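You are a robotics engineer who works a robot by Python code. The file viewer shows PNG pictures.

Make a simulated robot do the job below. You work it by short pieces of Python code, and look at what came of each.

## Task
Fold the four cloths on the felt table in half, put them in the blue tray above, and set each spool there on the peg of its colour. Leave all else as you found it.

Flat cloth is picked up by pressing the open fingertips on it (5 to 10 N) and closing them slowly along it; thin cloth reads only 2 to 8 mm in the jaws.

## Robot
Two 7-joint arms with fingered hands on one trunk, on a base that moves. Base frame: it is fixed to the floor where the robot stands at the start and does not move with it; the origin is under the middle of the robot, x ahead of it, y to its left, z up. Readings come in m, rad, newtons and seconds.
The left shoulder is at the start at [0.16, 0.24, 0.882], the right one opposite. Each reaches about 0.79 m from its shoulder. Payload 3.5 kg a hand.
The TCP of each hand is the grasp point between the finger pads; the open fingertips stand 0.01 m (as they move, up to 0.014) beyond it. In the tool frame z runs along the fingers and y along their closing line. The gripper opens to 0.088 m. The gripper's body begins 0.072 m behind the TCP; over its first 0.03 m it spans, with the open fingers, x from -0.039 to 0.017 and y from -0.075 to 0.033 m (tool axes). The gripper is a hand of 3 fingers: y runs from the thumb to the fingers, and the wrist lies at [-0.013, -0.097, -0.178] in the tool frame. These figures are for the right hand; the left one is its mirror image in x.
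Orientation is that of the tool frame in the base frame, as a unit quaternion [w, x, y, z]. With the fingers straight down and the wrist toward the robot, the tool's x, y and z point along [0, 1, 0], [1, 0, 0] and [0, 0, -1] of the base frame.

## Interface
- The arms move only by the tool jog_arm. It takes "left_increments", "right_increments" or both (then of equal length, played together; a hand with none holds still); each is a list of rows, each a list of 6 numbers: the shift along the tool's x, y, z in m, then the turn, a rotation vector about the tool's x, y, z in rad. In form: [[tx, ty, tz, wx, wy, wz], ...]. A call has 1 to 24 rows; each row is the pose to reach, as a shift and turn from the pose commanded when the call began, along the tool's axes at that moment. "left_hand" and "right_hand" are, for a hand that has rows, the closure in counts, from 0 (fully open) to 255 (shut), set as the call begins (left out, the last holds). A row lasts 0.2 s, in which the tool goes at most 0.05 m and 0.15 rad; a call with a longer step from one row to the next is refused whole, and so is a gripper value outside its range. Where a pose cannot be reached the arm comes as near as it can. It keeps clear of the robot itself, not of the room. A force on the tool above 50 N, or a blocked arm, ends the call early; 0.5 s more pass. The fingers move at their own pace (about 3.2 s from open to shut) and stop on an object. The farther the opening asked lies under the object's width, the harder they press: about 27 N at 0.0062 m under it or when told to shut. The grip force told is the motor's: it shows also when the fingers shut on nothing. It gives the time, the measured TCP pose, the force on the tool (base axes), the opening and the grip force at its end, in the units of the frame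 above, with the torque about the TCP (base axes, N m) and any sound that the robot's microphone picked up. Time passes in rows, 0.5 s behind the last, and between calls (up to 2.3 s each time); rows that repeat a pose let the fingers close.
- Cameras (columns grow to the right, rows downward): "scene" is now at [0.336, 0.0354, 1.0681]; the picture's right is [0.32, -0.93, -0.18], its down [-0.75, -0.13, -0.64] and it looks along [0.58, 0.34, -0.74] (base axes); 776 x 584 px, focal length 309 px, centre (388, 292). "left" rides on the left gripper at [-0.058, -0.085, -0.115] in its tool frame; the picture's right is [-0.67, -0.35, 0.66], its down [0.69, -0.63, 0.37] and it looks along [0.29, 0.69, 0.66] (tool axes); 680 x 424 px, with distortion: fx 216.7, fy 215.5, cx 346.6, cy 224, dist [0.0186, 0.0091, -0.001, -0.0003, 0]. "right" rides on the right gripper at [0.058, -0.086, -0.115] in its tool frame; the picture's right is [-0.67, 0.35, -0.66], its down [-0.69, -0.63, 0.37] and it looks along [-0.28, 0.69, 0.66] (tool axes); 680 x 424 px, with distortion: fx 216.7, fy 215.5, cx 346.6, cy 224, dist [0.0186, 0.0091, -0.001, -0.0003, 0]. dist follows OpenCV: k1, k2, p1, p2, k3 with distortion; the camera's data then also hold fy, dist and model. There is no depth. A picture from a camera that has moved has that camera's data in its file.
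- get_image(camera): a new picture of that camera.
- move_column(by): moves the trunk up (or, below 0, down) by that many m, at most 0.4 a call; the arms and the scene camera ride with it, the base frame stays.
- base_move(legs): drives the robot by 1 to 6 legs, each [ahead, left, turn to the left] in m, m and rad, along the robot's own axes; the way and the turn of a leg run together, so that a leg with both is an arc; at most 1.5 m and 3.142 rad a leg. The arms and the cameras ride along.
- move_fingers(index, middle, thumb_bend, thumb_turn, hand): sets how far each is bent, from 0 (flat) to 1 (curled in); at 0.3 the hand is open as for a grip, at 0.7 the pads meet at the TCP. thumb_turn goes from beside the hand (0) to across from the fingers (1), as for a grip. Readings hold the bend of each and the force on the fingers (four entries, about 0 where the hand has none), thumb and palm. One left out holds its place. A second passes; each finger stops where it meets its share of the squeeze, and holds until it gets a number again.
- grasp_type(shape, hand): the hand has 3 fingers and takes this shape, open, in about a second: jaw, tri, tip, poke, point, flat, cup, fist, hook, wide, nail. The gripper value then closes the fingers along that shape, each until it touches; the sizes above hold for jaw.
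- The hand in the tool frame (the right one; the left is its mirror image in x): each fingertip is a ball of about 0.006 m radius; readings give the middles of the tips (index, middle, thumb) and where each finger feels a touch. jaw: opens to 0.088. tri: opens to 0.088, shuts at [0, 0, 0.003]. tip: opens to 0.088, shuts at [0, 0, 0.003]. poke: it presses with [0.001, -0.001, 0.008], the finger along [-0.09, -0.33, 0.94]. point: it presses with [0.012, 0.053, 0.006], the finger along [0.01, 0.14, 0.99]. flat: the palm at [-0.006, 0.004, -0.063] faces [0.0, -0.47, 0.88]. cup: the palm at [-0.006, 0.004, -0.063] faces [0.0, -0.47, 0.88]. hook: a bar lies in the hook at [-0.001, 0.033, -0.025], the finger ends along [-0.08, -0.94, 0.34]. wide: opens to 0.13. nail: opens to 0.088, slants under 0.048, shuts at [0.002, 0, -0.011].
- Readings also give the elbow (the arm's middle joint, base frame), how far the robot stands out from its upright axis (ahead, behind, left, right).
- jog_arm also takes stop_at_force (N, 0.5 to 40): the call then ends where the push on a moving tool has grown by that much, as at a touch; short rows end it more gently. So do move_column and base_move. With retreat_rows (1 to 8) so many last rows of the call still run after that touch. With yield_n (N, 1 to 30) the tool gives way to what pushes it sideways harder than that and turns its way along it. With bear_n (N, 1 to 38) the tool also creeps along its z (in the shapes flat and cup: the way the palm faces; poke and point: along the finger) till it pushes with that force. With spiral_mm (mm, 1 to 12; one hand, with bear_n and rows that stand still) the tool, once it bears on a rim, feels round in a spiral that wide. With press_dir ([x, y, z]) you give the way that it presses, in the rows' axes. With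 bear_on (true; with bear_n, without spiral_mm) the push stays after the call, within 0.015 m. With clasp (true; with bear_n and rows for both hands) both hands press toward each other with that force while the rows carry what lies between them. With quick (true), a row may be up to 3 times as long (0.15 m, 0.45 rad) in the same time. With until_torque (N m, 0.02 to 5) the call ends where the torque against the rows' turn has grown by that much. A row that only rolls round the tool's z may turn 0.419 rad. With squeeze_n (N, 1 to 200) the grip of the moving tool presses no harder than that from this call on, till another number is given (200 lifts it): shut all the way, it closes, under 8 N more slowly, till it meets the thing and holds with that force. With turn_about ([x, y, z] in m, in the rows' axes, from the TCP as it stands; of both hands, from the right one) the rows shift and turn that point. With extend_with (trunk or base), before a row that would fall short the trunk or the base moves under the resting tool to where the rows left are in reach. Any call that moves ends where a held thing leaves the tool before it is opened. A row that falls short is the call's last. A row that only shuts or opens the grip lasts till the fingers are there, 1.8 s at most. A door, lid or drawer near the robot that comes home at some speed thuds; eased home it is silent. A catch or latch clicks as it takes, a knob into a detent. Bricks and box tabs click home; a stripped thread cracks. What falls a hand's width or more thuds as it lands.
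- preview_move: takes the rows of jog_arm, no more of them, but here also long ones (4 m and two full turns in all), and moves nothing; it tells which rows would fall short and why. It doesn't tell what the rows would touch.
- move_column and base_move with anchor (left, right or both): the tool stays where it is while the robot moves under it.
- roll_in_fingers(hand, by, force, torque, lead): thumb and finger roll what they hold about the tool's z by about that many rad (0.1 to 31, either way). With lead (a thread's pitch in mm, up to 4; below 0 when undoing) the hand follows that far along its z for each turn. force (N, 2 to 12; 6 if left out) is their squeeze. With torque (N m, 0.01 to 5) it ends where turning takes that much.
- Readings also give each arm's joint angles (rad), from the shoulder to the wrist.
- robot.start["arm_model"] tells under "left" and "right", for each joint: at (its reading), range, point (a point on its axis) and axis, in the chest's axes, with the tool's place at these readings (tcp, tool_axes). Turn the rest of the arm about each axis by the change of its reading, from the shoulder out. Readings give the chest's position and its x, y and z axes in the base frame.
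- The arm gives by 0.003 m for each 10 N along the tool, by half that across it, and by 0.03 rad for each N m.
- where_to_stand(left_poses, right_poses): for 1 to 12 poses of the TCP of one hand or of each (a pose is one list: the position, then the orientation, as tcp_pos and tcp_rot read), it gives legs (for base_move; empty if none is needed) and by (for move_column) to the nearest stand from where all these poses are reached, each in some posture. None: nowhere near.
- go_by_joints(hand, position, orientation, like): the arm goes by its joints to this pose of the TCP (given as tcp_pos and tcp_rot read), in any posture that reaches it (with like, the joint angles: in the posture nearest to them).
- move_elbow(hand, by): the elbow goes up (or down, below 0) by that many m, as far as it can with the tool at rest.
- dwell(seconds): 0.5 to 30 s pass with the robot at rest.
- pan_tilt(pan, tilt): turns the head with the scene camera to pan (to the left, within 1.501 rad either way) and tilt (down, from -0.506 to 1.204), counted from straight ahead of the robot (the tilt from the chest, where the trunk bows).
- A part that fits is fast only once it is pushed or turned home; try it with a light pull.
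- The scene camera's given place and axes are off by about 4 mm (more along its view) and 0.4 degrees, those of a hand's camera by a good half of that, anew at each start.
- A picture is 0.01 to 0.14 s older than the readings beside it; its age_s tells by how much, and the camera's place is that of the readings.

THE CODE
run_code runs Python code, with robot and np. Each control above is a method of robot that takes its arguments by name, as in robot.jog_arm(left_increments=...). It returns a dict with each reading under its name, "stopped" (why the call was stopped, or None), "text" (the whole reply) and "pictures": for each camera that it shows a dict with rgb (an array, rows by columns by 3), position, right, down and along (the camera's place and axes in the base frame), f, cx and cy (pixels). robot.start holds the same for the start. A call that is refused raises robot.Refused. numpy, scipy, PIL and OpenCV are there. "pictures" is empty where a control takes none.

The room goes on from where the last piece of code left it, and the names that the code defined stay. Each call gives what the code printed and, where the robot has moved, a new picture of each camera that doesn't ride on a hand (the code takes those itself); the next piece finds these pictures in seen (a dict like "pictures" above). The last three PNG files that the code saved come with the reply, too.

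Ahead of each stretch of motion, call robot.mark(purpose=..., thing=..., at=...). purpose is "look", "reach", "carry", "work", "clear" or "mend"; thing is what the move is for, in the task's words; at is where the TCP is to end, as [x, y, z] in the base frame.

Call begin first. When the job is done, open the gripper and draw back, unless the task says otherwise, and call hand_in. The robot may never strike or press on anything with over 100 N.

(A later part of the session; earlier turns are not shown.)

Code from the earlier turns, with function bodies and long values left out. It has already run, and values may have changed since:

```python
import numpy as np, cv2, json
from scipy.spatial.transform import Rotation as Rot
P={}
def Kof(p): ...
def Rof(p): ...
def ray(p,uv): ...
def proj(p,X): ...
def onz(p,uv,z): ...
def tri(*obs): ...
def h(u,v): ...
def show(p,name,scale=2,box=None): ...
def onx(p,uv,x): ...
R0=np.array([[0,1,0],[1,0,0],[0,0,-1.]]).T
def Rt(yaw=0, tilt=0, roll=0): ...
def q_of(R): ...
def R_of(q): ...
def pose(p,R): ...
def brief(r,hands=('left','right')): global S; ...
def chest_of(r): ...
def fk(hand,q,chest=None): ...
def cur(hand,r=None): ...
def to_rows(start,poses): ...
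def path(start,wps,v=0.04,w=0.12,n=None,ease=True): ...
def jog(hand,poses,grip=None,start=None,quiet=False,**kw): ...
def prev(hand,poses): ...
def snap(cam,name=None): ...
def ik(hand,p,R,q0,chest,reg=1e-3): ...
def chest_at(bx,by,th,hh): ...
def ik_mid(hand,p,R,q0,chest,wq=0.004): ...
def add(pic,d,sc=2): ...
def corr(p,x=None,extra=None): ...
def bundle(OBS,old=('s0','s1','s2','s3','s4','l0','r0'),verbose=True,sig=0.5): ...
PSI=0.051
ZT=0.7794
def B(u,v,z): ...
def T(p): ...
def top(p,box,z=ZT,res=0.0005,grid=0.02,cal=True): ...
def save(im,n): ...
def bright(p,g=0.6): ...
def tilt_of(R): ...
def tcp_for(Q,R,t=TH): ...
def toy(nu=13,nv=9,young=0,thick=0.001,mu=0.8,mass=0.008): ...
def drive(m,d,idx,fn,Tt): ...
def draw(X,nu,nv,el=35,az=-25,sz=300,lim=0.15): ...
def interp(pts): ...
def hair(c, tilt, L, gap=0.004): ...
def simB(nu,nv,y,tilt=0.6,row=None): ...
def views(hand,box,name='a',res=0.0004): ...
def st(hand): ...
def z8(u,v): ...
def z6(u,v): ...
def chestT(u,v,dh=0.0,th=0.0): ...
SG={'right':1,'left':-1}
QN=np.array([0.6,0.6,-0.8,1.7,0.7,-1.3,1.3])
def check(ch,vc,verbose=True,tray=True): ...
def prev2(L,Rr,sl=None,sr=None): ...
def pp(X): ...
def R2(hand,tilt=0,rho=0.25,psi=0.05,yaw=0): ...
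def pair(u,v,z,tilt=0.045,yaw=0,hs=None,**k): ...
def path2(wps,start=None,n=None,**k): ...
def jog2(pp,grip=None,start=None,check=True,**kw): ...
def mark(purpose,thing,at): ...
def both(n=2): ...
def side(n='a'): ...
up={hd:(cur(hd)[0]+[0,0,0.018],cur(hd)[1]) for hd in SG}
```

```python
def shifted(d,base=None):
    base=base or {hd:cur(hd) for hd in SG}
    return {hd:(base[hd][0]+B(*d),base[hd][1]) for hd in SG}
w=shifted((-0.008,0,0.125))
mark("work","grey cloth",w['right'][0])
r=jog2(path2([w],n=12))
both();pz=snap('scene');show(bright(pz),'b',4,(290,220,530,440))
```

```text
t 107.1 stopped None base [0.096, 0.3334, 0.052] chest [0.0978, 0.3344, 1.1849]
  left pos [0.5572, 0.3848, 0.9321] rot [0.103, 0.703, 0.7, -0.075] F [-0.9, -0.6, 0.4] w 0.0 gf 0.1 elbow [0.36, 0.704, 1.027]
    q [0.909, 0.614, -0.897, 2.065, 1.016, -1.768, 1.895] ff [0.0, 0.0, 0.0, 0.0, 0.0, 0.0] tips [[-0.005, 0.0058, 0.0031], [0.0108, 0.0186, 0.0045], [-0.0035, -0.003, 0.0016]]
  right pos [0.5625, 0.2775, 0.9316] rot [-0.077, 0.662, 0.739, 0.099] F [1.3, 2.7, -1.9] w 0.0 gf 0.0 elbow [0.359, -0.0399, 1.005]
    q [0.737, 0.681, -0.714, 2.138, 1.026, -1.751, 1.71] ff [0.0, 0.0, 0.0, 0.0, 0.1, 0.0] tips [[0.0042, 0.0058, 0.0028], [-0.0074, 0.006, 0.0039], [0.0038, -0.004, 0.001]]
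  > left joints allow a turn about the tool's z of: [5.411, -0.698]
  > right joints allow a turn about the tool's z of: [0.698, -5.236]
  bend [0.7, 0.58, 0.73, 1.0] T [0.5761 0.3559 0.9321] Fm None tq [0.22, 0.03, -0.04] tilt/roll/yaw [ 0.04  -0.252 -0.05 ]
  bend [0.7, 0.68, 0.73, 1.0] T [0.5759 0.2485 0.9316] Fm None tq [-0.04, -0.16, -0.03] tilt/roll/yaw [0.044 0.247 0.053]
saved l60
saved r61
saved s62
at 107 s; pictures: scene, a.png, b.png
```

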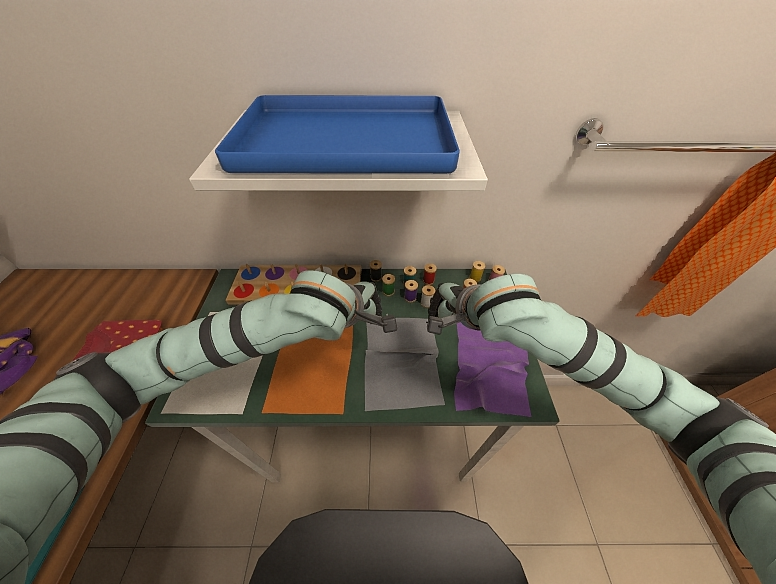

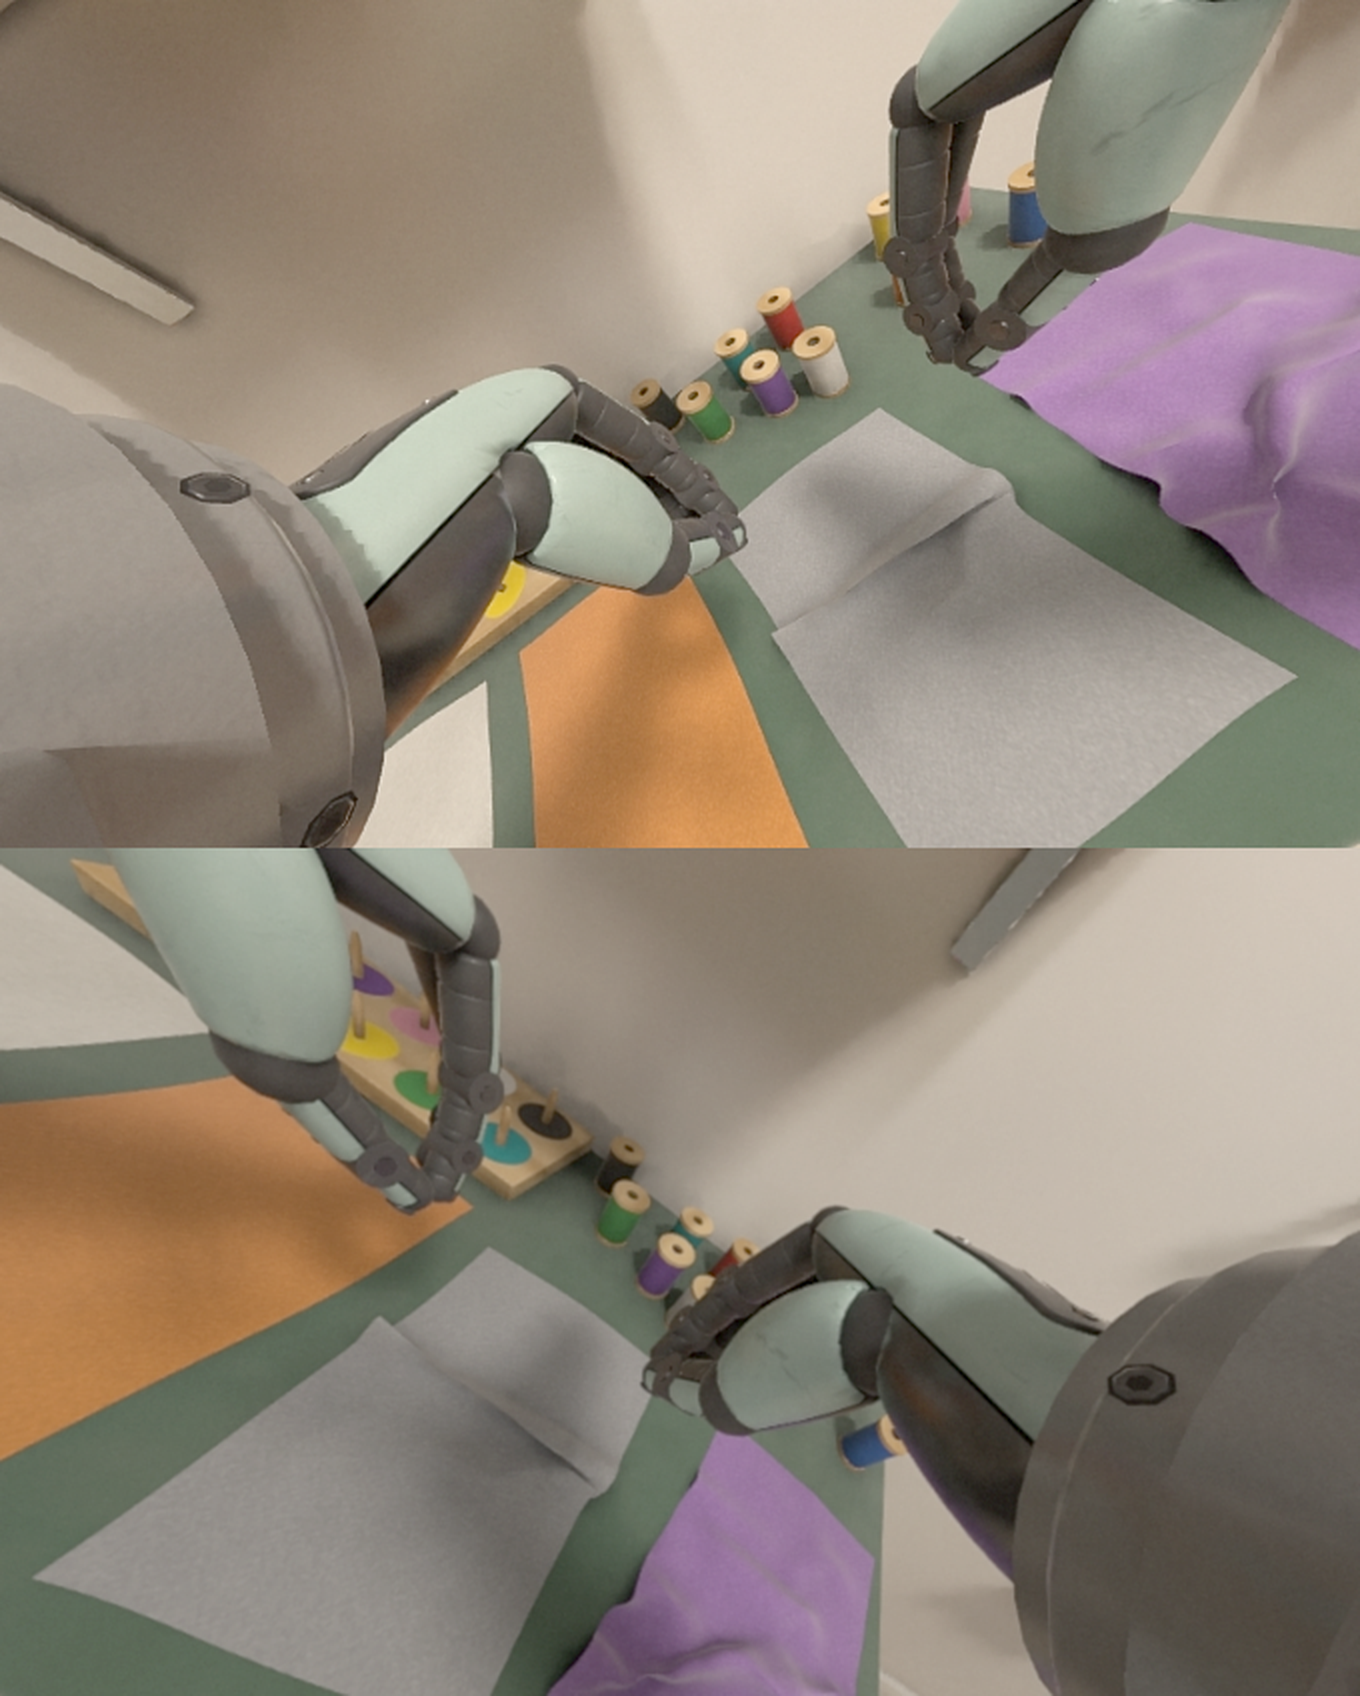

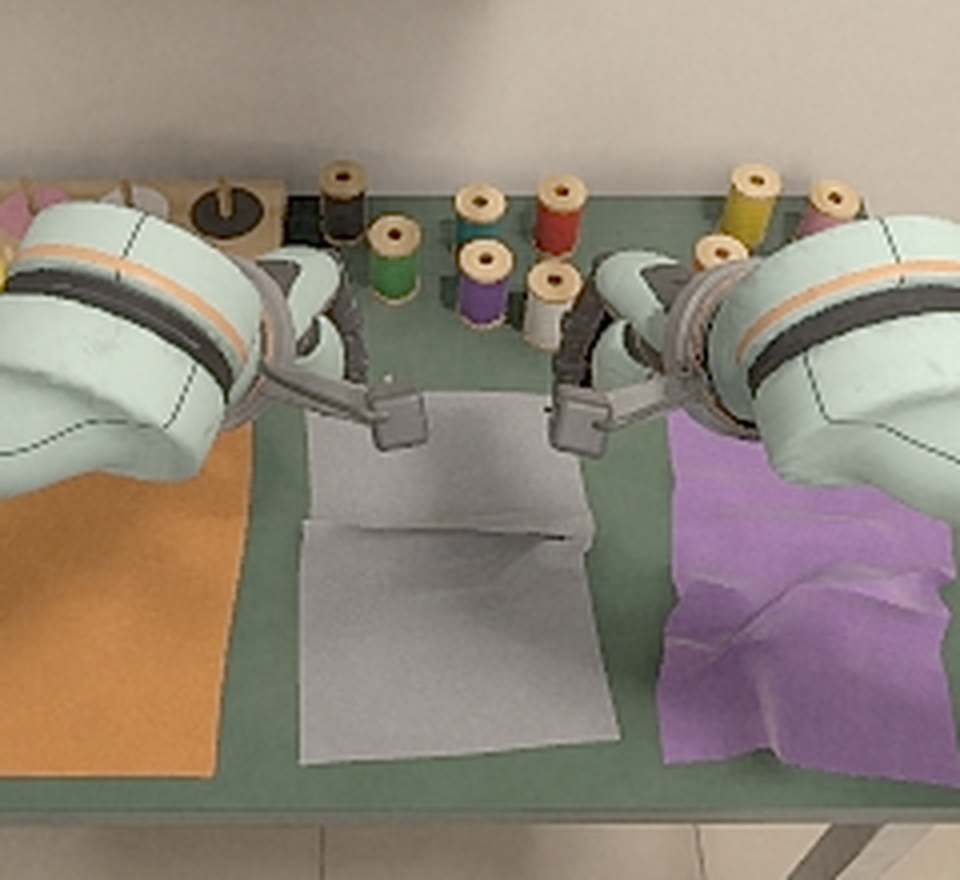

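```python
def R2(hand,tilt=0,rho=0.27,psi=0.0,yaw=0):
    return Rot.from_euler('z',PSI+yaw).as_matrix()@Rot.from_euler('y',-tilt).as_matrix()@Rot.from_euler('z',SG[hand]*psi).as_matrix()@Rot.from_euler('x',SG[hand]*rho).as_matrix()@R0
def check(ch,vc,L,verbose=True,rho=0.3):
    worst=9
    for hd in('right','left'):
        q=QN.copy()
        for pp,tl in L:
            p=B(pp[0],vc-SG[hd]*0.058,pp[1])
            q,e,m=ik_mid(hd,p,R2(hd,tl,rho),q,ch);worst=min(worst,m if e<0.002 else -e)
            if verbose: print(' ',hd,pp,tl,np.round(q,2),round(e,4),round(m,2),'elbow',np.round(T(fk(hd,q,ch)[2][3]),2),'wrist',np.round(T(fk(hd,q,ch)[2][5]),2))
    return float(round(worst,3))
L=[((0.50,0.79),0),((0.43,0.81),0.5),((0.40,0.79),1.0),((0.43,0.775),1.4),((0.40,0.86),0.9),((0.42,0.92),0.4),((0.49,0.86),-0.1),((0.53,0.795),-0.5)]
for u in(-0.02,0.01,0.04,0.07):
    print(u,[check(chestT(u,0.33),vc,L,False) for vc in(0.11,0.2,0.303,0.45)])
check(chestT(0.01,0.33),0.303,L)
PS={hd:[pose(B(pp[0],0.303-SG[hd]*0.058,pp[1]),R2(hd,tl,0.3)) for pp,tl in L] for hd in SG}
print(robot.where_to_stand(left_poses=PS['left'],right_poses=PS['right'])['text'])
```

```text
-0.02 [-0.026, -0.007, -0.01, -0.006]
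0.01 [-0.019, 0.0, -0.006, 0.0]
0.04 [-0.014, 0.013, -0.003, 0.014]
0.07 [-0.009, -0.016, 0.0, -0.016]
  right (0.5, 0.79) 0 [ 0.54  0.53 -0.74  1.75  0.67 -1.26  1.41] 0.0 0.77 elbow [ 0.21 -0.03  0.95] wrist [0.4  0.18 0.96]
  right (0.43, 0.81) 0.5 [ 0.12  0.52 -0.77  2.04 -0.27 -0.94  1.53] 0.0001 0.48 elbow [ 0.08 -0.04  0.91] wrist [0.27 0.18 0.91]
  right (0.4, 0.79) 1.0 [ 0.14  0.57 -1.09  1.74 -1.34 -1.1   2.5 ] 0.0002 0.5 elbow [ 0.08 -0.05  0.91] wrist [0.21 0.18 0.8 ]
  right (0.43, 0.775) 1.4 [ 0.3   0.41 -1.18  1.23 -1.57 -1.55  3.  ] 0.0061 0.0 elbow [ 0.13 -0.    0.9 ] wrist [0.25 0.18 0.71]
  right (0.4, 0.86) 0.9 [ 0.21  0.7  -1.1   2.09 -0.91 -1.15  2.16] 0.0001 0.42 elbow [ 0.1  -0.08  0.94] wrist [0.21 0.18 0.89]
  right (0.42, 0.92) 0.4 [ 0.38  0.67 -0.79  2.38  0.3  -1.53  1.68] 0.0001 0.13 elbow [ 0.16 -0.07  0.95] wrist [0.27 0.18 1.04]
  right (0.49, 0.86) -0.1 [ 0.66  0.6  -0.7   1.89  0.99 -1.57  1.57] 0.0 0.62 elbow [ 0.24 -0.04  0.98] wrist [0.41 0.18 1.04]
  right (0.53, 0.795) -0.5 [ 0.86  0.44 -0.71  1.25  1.36 -1.58  1.31] 0.0 0.84 elbow [0.29 0.02 1.  ] wrist [0.52 0.18 0.99]
  left (0.5, 0.79) 0 [ 0.59  0.4  -0.79  1.68  0.6  -1.32  1.49] 0.0 0.8 elbow [0.22 0.65 0.94] wrist [0.4  0.43 0.96]
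  left (0.43, 0.81) 0.5 [ 0.24  0.43 -0.92  1.97 -0.31 -1.09  1.67] 0.0001 0.55 elbow [0.12 0.67 0.9 ] wrist [0.27 0.43 0.91]
  left (0.4, 0.79) 1.0 [ 0.21  0.44 -1.17  1.67 -1.26 -1.18  2.43] 0.0001 0.57 elbow [0.1  0.67 0.9 ] wrist [0.21 0.43 0.8 ]
  left (0.43, 0.775) 1.4 [ 0.34  0.26 -1.21  1.1  -1.56 -1.59  3.  ] 0.0009 0.0 elbow [0.14 0.62 0.89] wrist [0.25 0.43 0.71]
  left (0.4, 0.86) 0.9 [ 0.27  0.54 -1.16  2.02 -0.88 -1.22  2.09] 0.0001 0.5 elbow [0.12 0.7  0.91] wrist [0.21 0.43 0.89]
  left (0.42, 0.92) 0.4 [ 0.38  0.42 -0.82  2.3   0.23 -1.62  1.6 ] 0.0001 0.22 elbow [0.16 0.66 0.91] wrist [0.27 0.43 1.04]
  left (0.49, 0.86) -0.1 [ 0.66  0.39 -0.67  1.82  0.9  -1.69  1.57] 0.0 0.69 elbow [0.24 0.64 0.95] wrist [0.41 0.43 1.03]
  left (0.53, 0.795) -0.5 [ 0.89  0.29 -0.68  1.17  1.26 -1.61  1.35] 0.0 0.69 elbow [0.29 0.6  0.99] wrist [0.52 0.43 0.99]
legs: [[-0.075, 0.15, 0.0], [0.0, 0.0, -0.262]]
by: -0.1
at 107 s; pictures: scene
```

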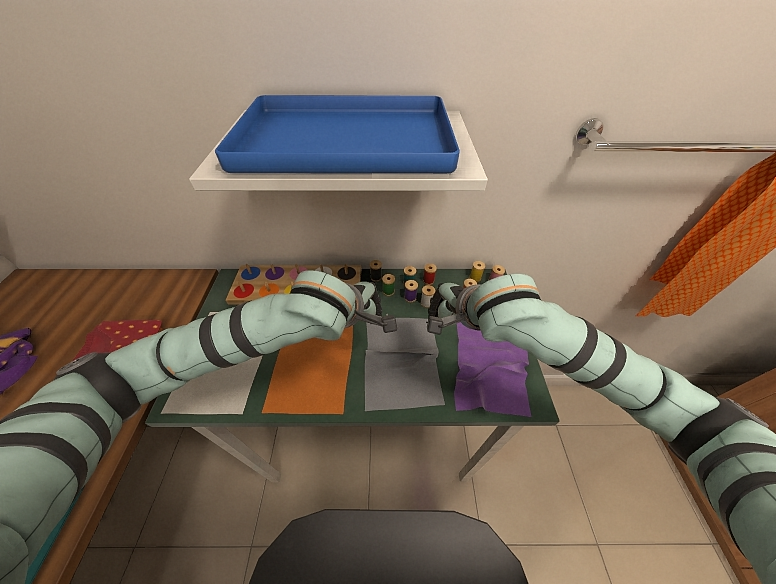

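```python
show(bright(P['l60']),'a',7,(370,215,530,330));show(bright(P['r61']),'b',7,(170,220,330,335))
l,rr,ss=corr(P['l60']),corr(P['r61']),corr(P['s62'])
X,e=tri((l,h(773,634)),(rr,h(380,469)));print(T(X),e)
for n,a,b in(('far R',(879,408),None),('near R',(1298,677),None),('far L',None,(488,399)),('near L',None,(33,729))):
    print(n,T(onz(l,h(*a),ZT)) if a else T(onz(rr,h(*b),ZT)))
```

```text
[0.5888 0.3807 0.7985] [array([-0.2, -0.3]), array([-0.3,  0.3])]
far R [0.6884 0.2281 0.7794]
near R [0.4767 0.2185 0.7794]
far L [0.6838 0.3876 0.7794]
near L [0.4629 0.3776 0.7794]
at 107 s; pictures: a.png, b.png
```

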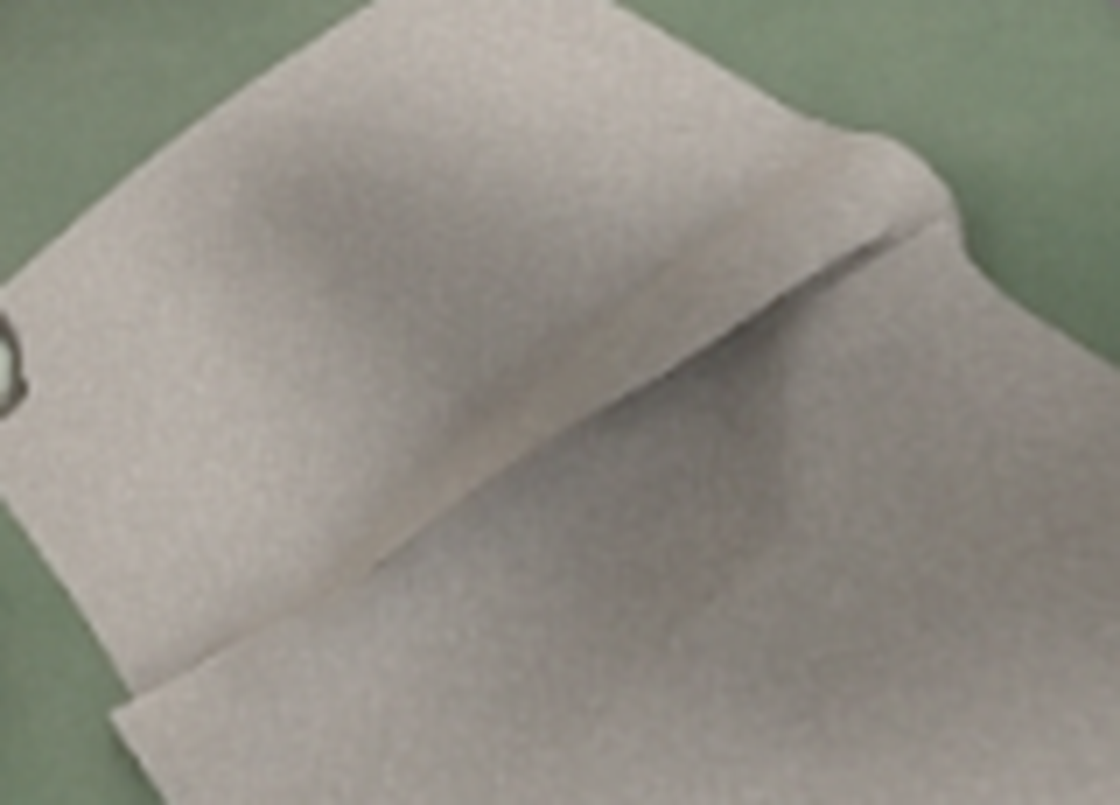

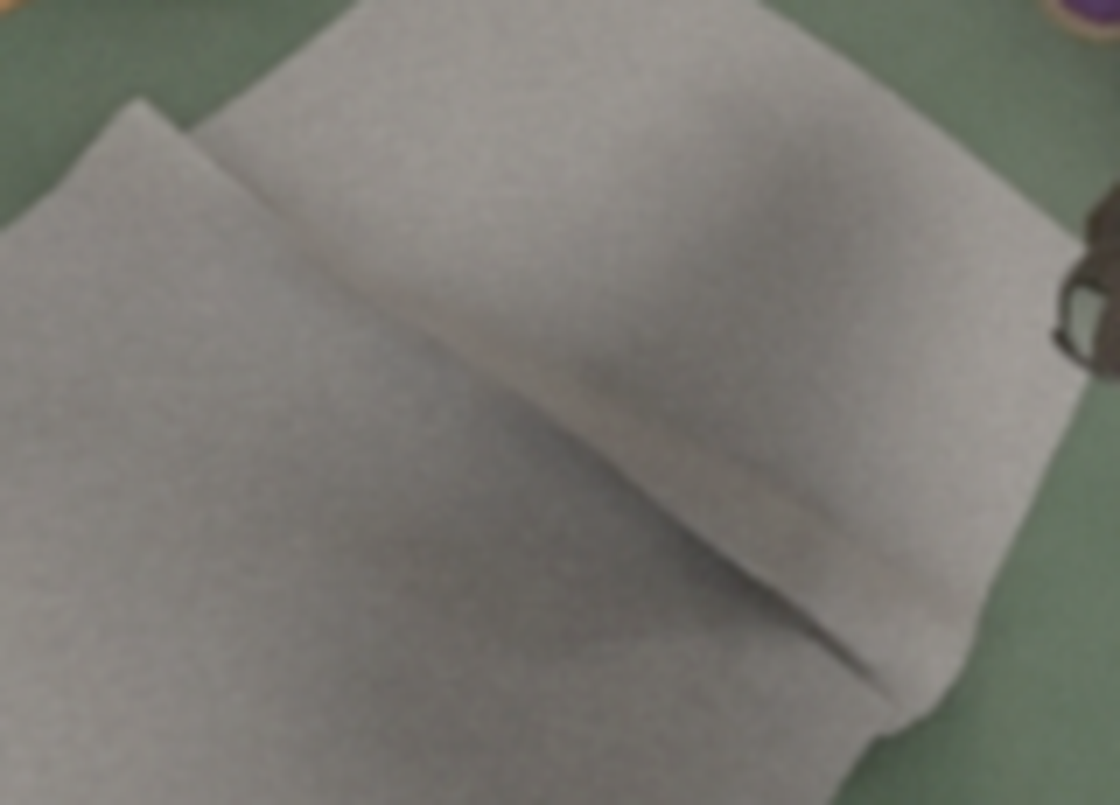

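```python
mark("mend","grey cloth",pair(0.583,0.3025,0.792)['right'][0])
for hd in('right','left'):
    r=brief(robot.grasp_type(shape='tip',hand=hd),(hd,));st(hd)
w=pair(0.583,0.3025,0.815,tilt=0.02,rho=0.25,psi=0.05)
pp=path2([w],n=9)
r=jog2({hd:pp[hd]+[pp[hd][-1]] for hd in SG},grip=140)
both();
```

```text
t 108.0 stopped None base [0.096, 0.3334, 0.052] chest [0.0978, 0.3343, 1.1849]
  right pos [0.5624, 0.2774, 0.9316] rot [-0.077, 0.662, 0.739, 0.099] F [1.2, 2.7, -1.8] w 0.0777 gf 0.1 elbow [0.359, -0.0399, 1.005]
    q [0.737, 0.681, -0.714, 2.138, 1.025, -1.751, 1.71] ff [0.1, 0.1, 0.0, 0.0, 0.0, 0.0] tips [[0.002, 0.0498, 0.0016], [-0.0073, -0.005, -0.0363], [0.0003, -0.0474, 0.0015]]
  bend [0.31, 0.91, 0.34, 0.98] T [0.5758 0.2484 0.9316] Fm None tq [-0.04, -0.15, -0.03] tilt/roll/yaw [0.044 0.247 0.053]
t 109.0 stopped None base [0.096, 0.3334, 0.052] chest [0.0978, 0.3343, 1.1849]
  left pos [0.5572, 0.3847, 0.932] rot [0.103, 0.703, 0.7, -0.075] F [-0.9, -0.6, 0.5] w 0.0759 gf 0.1 elbow [0.36, 0.704, 1.027]
    q [0.908, 0.614, -0.897, 2.065, 1.016, -1.766, 1.895] ff [0.0, 0.0, 0.0, 0.1, 0.0, 0.0] tips [[-0.0012, 0.0493, 0.0022], [0.0081, -0.0043, -0.0374], [-0.0001, -0.0485, 0.0024]]
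  bend [0.31, 0.91, 0.36, 0.99] T [0.5761 0.3558 0.932 ] Fm None tq [0.22, 0.04, -0.05] tilt/roll/yaw [ 0.04  -0.252 -0.05 ]
t 111.3 stopped None base [0.096, 0.3334, 0.052] chest [0.0975, 0.3343, 1.1851]
  left pos [0.5641, 0.3864, 0.8154] rot [0.097, 0.703, 0.7, -0.079] F [-0.3, -0.2, 1.4] w 0.0399 gf 0.0 elbow [0.328, 0.697, 0.986]
    q [0.764, 0.562, -1.03, 1.827, 0.682, -1.398, 1.744] ff [0.1, 0.0, 0.0, 0.0, 0.0, 0.1] tips [[0.0006, 0.0258, 0.0038], [0.0072, -0.0029, -0.0398], [0.0004, -0.027, 0.0023]]
  right pos [0.5692, 0.2765, 0.8153] rot [-0.084, 0.663, 0.738, 0.091] F [1.1, 1.8, -0.2] w 0.0396 gf 0.1 elbow [0.322, -0.034, 0.967]
    q [0.586, 0.618, -0.826, 1.897, 0.7, -1.367, 1.52] ff [0.0, 0.1, 0.1, 0.0, 0.0, 0.0] tips [[0.0002, 0.0253, 0.0035], [-0.007, -0.0032, -0.0394], [-0.0001, -0.0265, 0.002]]
  > left joints allow a turn about the tool's z of: [1.047, -1.396]
  > right joints allow a turn about the tool's z of: [1.396, -0.873]
  bend [0.51, 0.93, 0.52, 1.0] T [0.5831 0.3571 0.8154] Fm None tq [0.21, 0.04, 0.04] tilt/roll/yaw [ 0.026 -0.249 -0.052]
  bend [0.51, 0.93, 0.52, 1.0] T [0.5826 0.2471 0.8153] Fm None tq [-0.08, -0.15, 0.07] tilt/roll/yaw [0.023 0.247 0.053]
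saved l63
saved r64
at 111 s; pictures: scene, a.png
```

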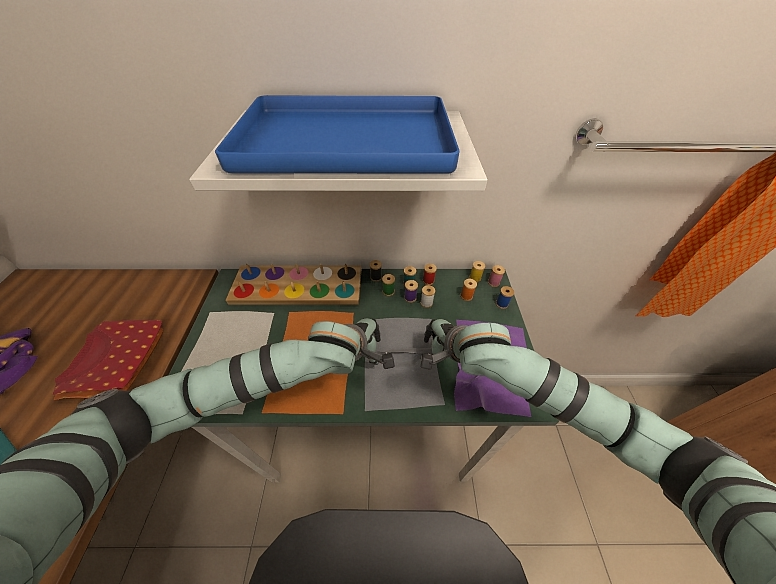

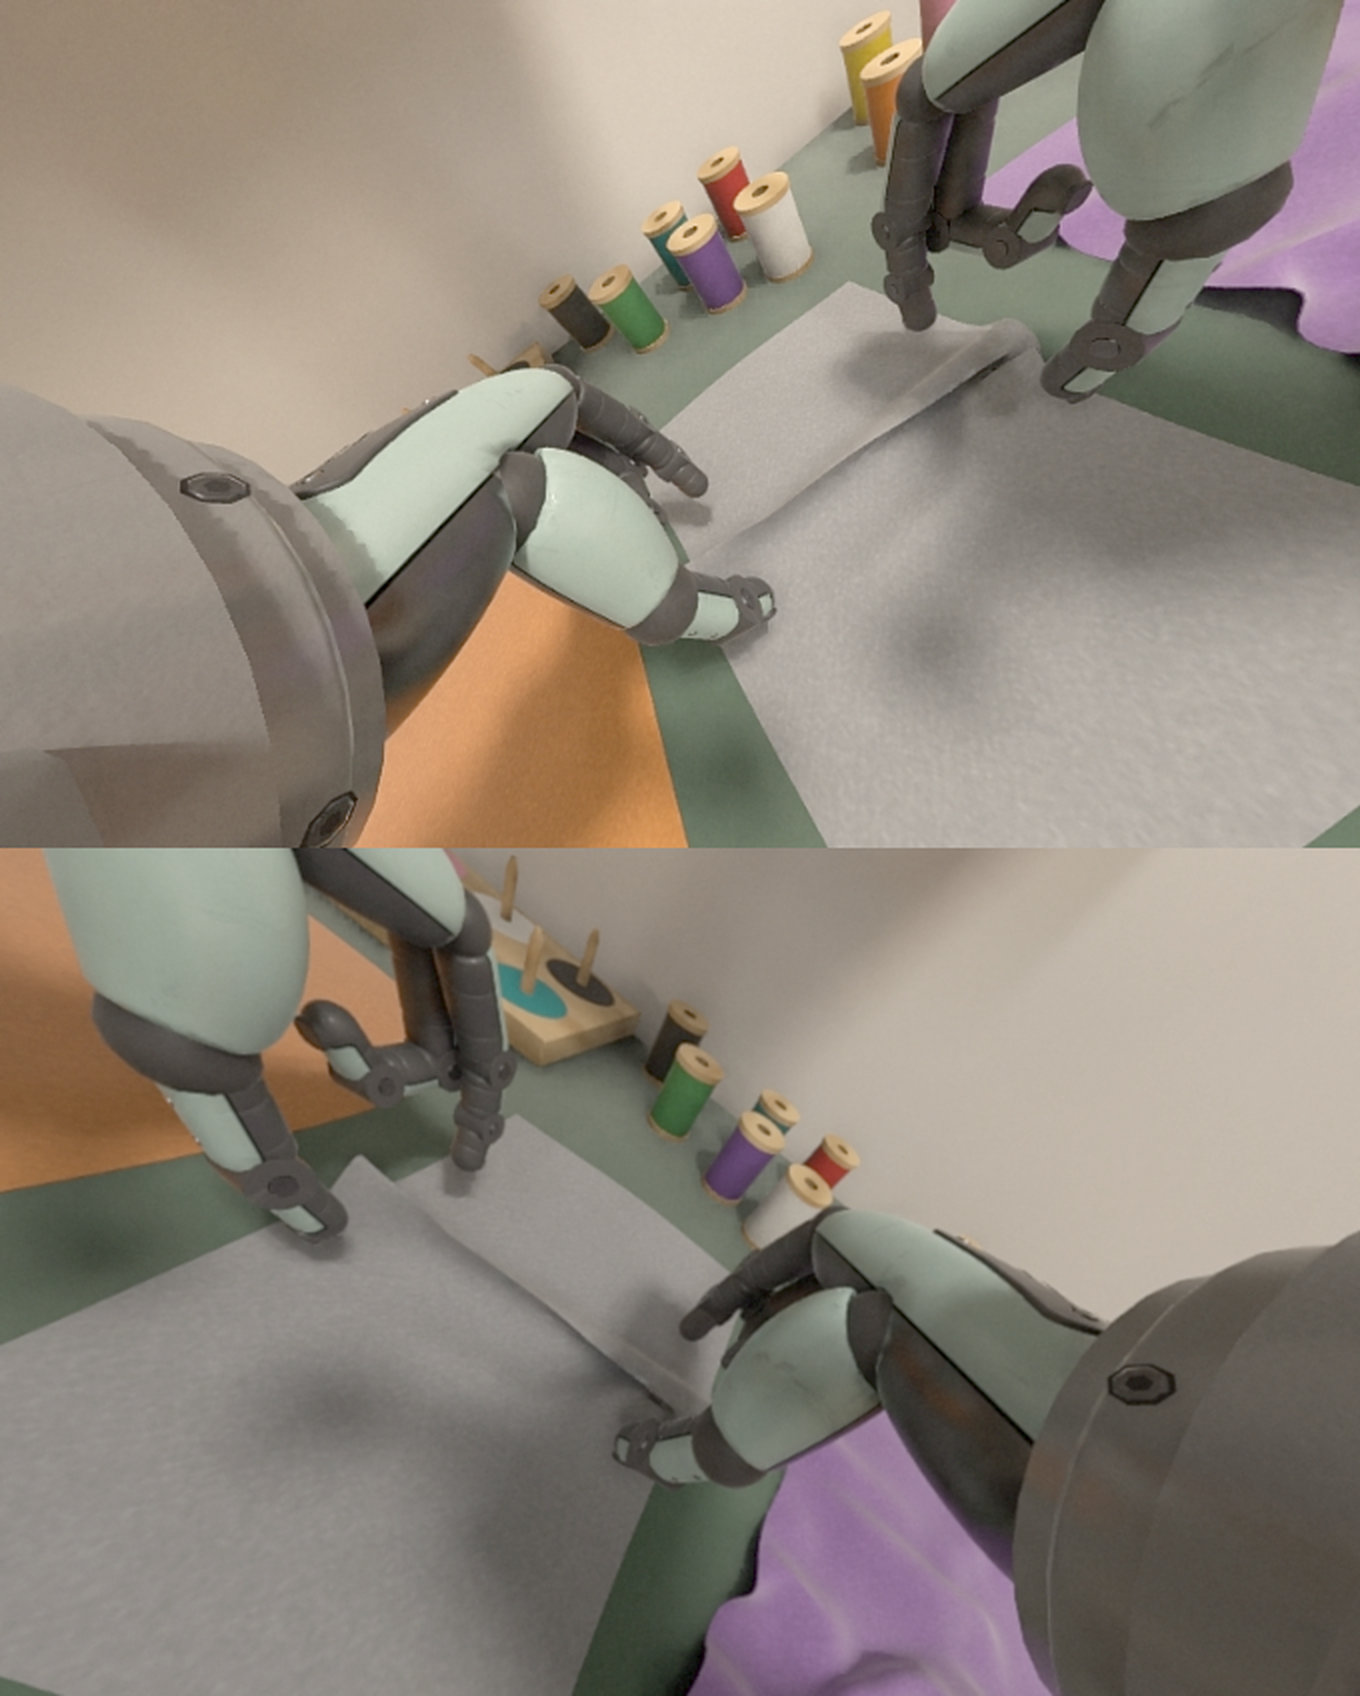

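```python
w=pair(0.583,0.3025,0.7925,tilt=0.02,rho=0.25,psi=0.05)
pp=path2([w],n=5)
r=jog2({hd:pp[hd]+[pp[hd][-1]] for hd in SG})
side('c')
mark("work","grey cloth",w['right'][0])
r=jog2({hd:[w[hd]]*8 for hd in SG},start=w,grip=255,squeeze_n=7)
side('a');save(top(snap('scene'),(0.42,0.76,0.18,0.44),res=0.0004),'b')
```

```text
t 112.6 stopped None base [0.096, 0.3334, 0.052] chest [0.0975, 0.3343, 1.1851]
  left pos [0.5639, 0.3874, 0.7919] rot [0.094, 0.702, 0.701, -0.082] F [-0.8, -0.6, 1.3] w 0.0399 gf 0.1 elbow [0.322, 0.694, 0.979]
    q [0.74, 0.546, -1.049, 1.768, 0.632, -1.328, 1.717] ff [0.0, 0.1, 0.1, 0.0, 0.1, 0.0] tips [[0.0006, 0.0258, 0.0038], [0.0072, -0.0029, -0.0398], [0.0004, -0.027, 0.0023]]
  right pos [0.5698, 0.2767, 0.7925] rot [-0.084, 0.666, 0.735, 0.091] F [0.5, 0.2, 1.1] w 0.0396 gf 0.1 elbow [0.315, -0.029, 0.96]
    q [0.564, 0.597, -0.845, 1.838, 0.637, -1.299, 1.501] ff [0.0, 0.0, 0.0, 0.0, 0.0, 0.0] tips [[0.0002, 0.0253, 0.0035], [-0.007, -0.0032, -0.0394], [-0.0001, -0.0265, 0.002]]
  > left joints allow a turn about the tool's z of: [4.538, -1.396]
  > right joints allow a turn about the tool's z of: [1.396, -0.873]
  bend [0.51, 0.93, 0.52, 1.0] T [0.5829 0.3581 0.7919] Fm None tq [0.13, 0.03, 0.24] tilt/roll/yaw [ 0.017 -0.25  -0.05 ]
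  bend [0.51, 0.93, 0.52, 1.0] T [0.5832 0.2473 0.7925] Fm None tq [0.06, -0.04, 0.11] tilt/roll/yaw [0.022 0.247 0.045]
saved l65
saved r66
t 119.2 stopped None base [0.096, 0.3334, 0.052] chest [0.0972, 0.3344, 1.1851]
  left pos [0.5637, 0.3874, 0.7922] rot [0.094, 0.702, 0.701, -0.082] F [-1.0, -0.6, 1.3] w 0.0 gf 7.2 elbow [0.322, 0.694, 0.979]
    q [0.74, 0.546, -1.047, 1.768, 0.634, -1.328, 1.717] ff [0.1, 0.0, 0.1, 0.0, 0.1, 0.1] tips [[-0.002, 0.0009, 0.0022], [0.0066, -0.0016, -0.0493], [0.0032, -0.0055, 0.0045]]
  right pos [0.5696, 0.277, 0.7931] rot [-0.085, 0.666, 0.735, 0.092] F [-0.5, 1.6, 1.9] w 0.0 gf 6.6 elbow [0.316, -0.029, 0.96]
    q [0.564, 0.597, -0.845, 1.838, 0.639, -1.299, 1.501] ff [0.0, 0.1, 0.0, 0.0, 0.0, 0.1] tips [[0.0043, 0.0026, 0.0042], [-0.0063, -0.0018, -0.0487], [0.0, -0.0082, 0.004]]
  > left joints allow a turn about the tool's z of: [4.538, -1.396]
  > right joints allow a turn about the tool's z of: [1.396, -0.873]
  bend [0.71, 1.0, 0.32, 1.0] T [0.5827 0.3582 0.7922] Fm [-0.89, -0.64, 1.38] tq [0.12, 0.02, 0.23] tilt/roll/yaw [ 0.017 -0.25  -0.05 ]
  bend [0.7, 1.0, 0.7, 1.0] T [0.583  0.2476 0.7931] Fm [-0.2, 1.21, 1.7] tq [-0.01, -0.16, 0.02] tilt/roll/yaw [0.022 0.25  0.045]
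saved l67
saved r68
saved s69
at 120 s; pictures: scene, c.png, a.png, b.png
```

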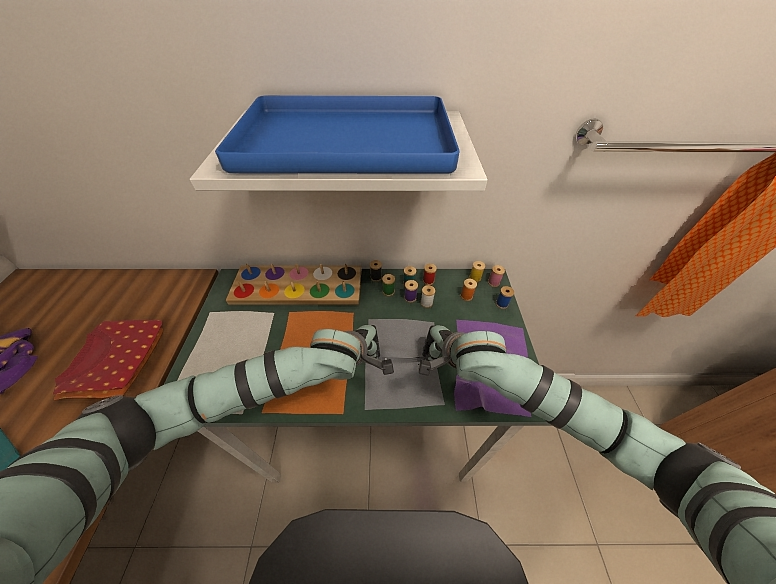

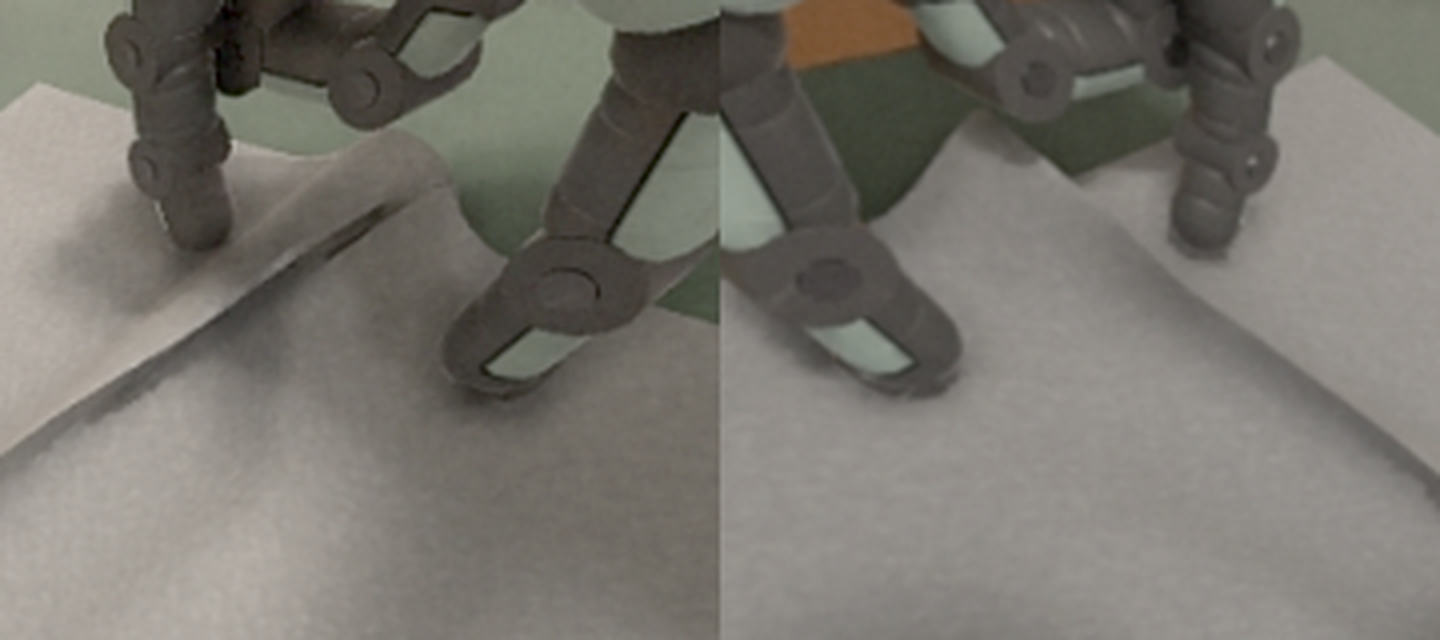

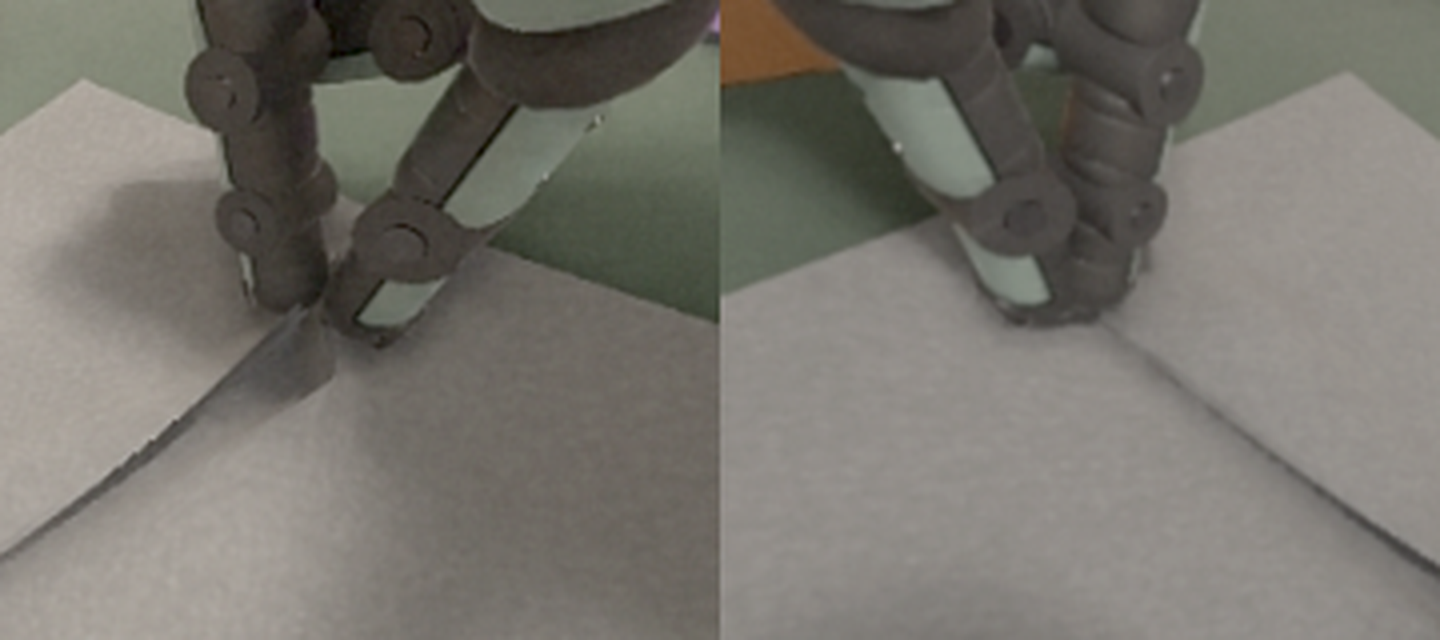

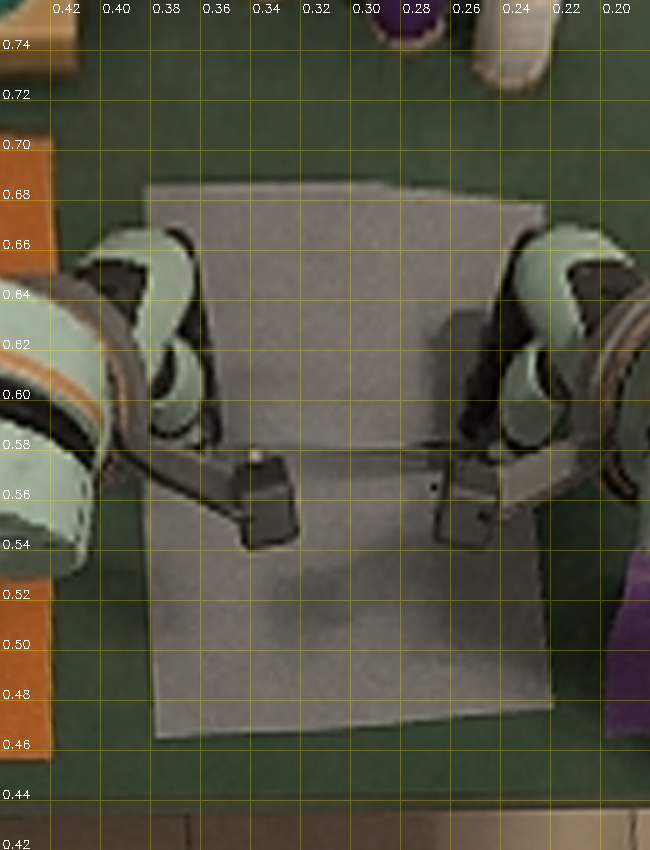

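```python
w2=shifted((0,0,0.04),w)
mark("work","grey cloth",w2['right'][0])
r=jog2(path2([w2],start=w,n=7),start=w)
both();save(top(snap('scene'),(0.42,0.76,0.18,0.44),res=0.0004),'b')
```

```text
t 121.9 stopped None base [0.096, 0.3334, 0.052] chest [0.0974, 0.3344, 1.1854]
  left pos [0.564, 0.3871, 0.8326] rot [0.094, 0.702, 0.701, -0.082] F [-1.0, -0.9, 1.3] w 0.0 gf 2.7 elbow [0.333, 0.7, 0.993]
    q [0.785, 0.574, -1.009, 1.864, 0.744, -1.452, 1.756] ff [0.0, 0.0, 0.0, 0.0, 0.0, 0.1] tips [[-0.002, 0.0033, 0.0029], [0.0079, -0.0025, -0.0431], [0.0023, -0.0049, 0.0029]]
  right pos [0.5697, 0.2776, 0.8329] rot [-0.085, 0.666, 0.735, 0.092] F [0.3, 0.7, -3.3] w 0.0 gf 6.9 elbow [0.327, -0.034, 0.972]
    q [0.609, 0.627, -0.813, 1.934, 0.745, -1.429, 1.553] ff [0.0, 0.0, 0.0, 0.1, 0.0, 0.0] tips [[0.0043, 0.0026, 0.0042], [-0.0063, -0.0018, -0.0487], [0.0, -0.0082, 0.004]]
  > left joints allow a turn about the tool's z of: [0.873, -1.222]
  > right joints allow a turn about the tool's z of: [1.396, -0.873]
  bend [0.7, 0.96, 0.7, 1.0] T [0.583  0.3578 0.8326] Fm None tq [0.25, -0.04, 0.07] tilt/roll/yaw [ 0.017 -0.25  -0.05 ]
  bend [0.7, 1.0, 0.7, 1.0] T [0.5831 0.2482 0.8329] Fm None tq [0.1, -0.35, 0.0] tilt/roll/yaw [0.022 0.25  0.045]
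saved l70
saved r71
saved s72
at 124 s; pictures: scene, a.png, b.png
```

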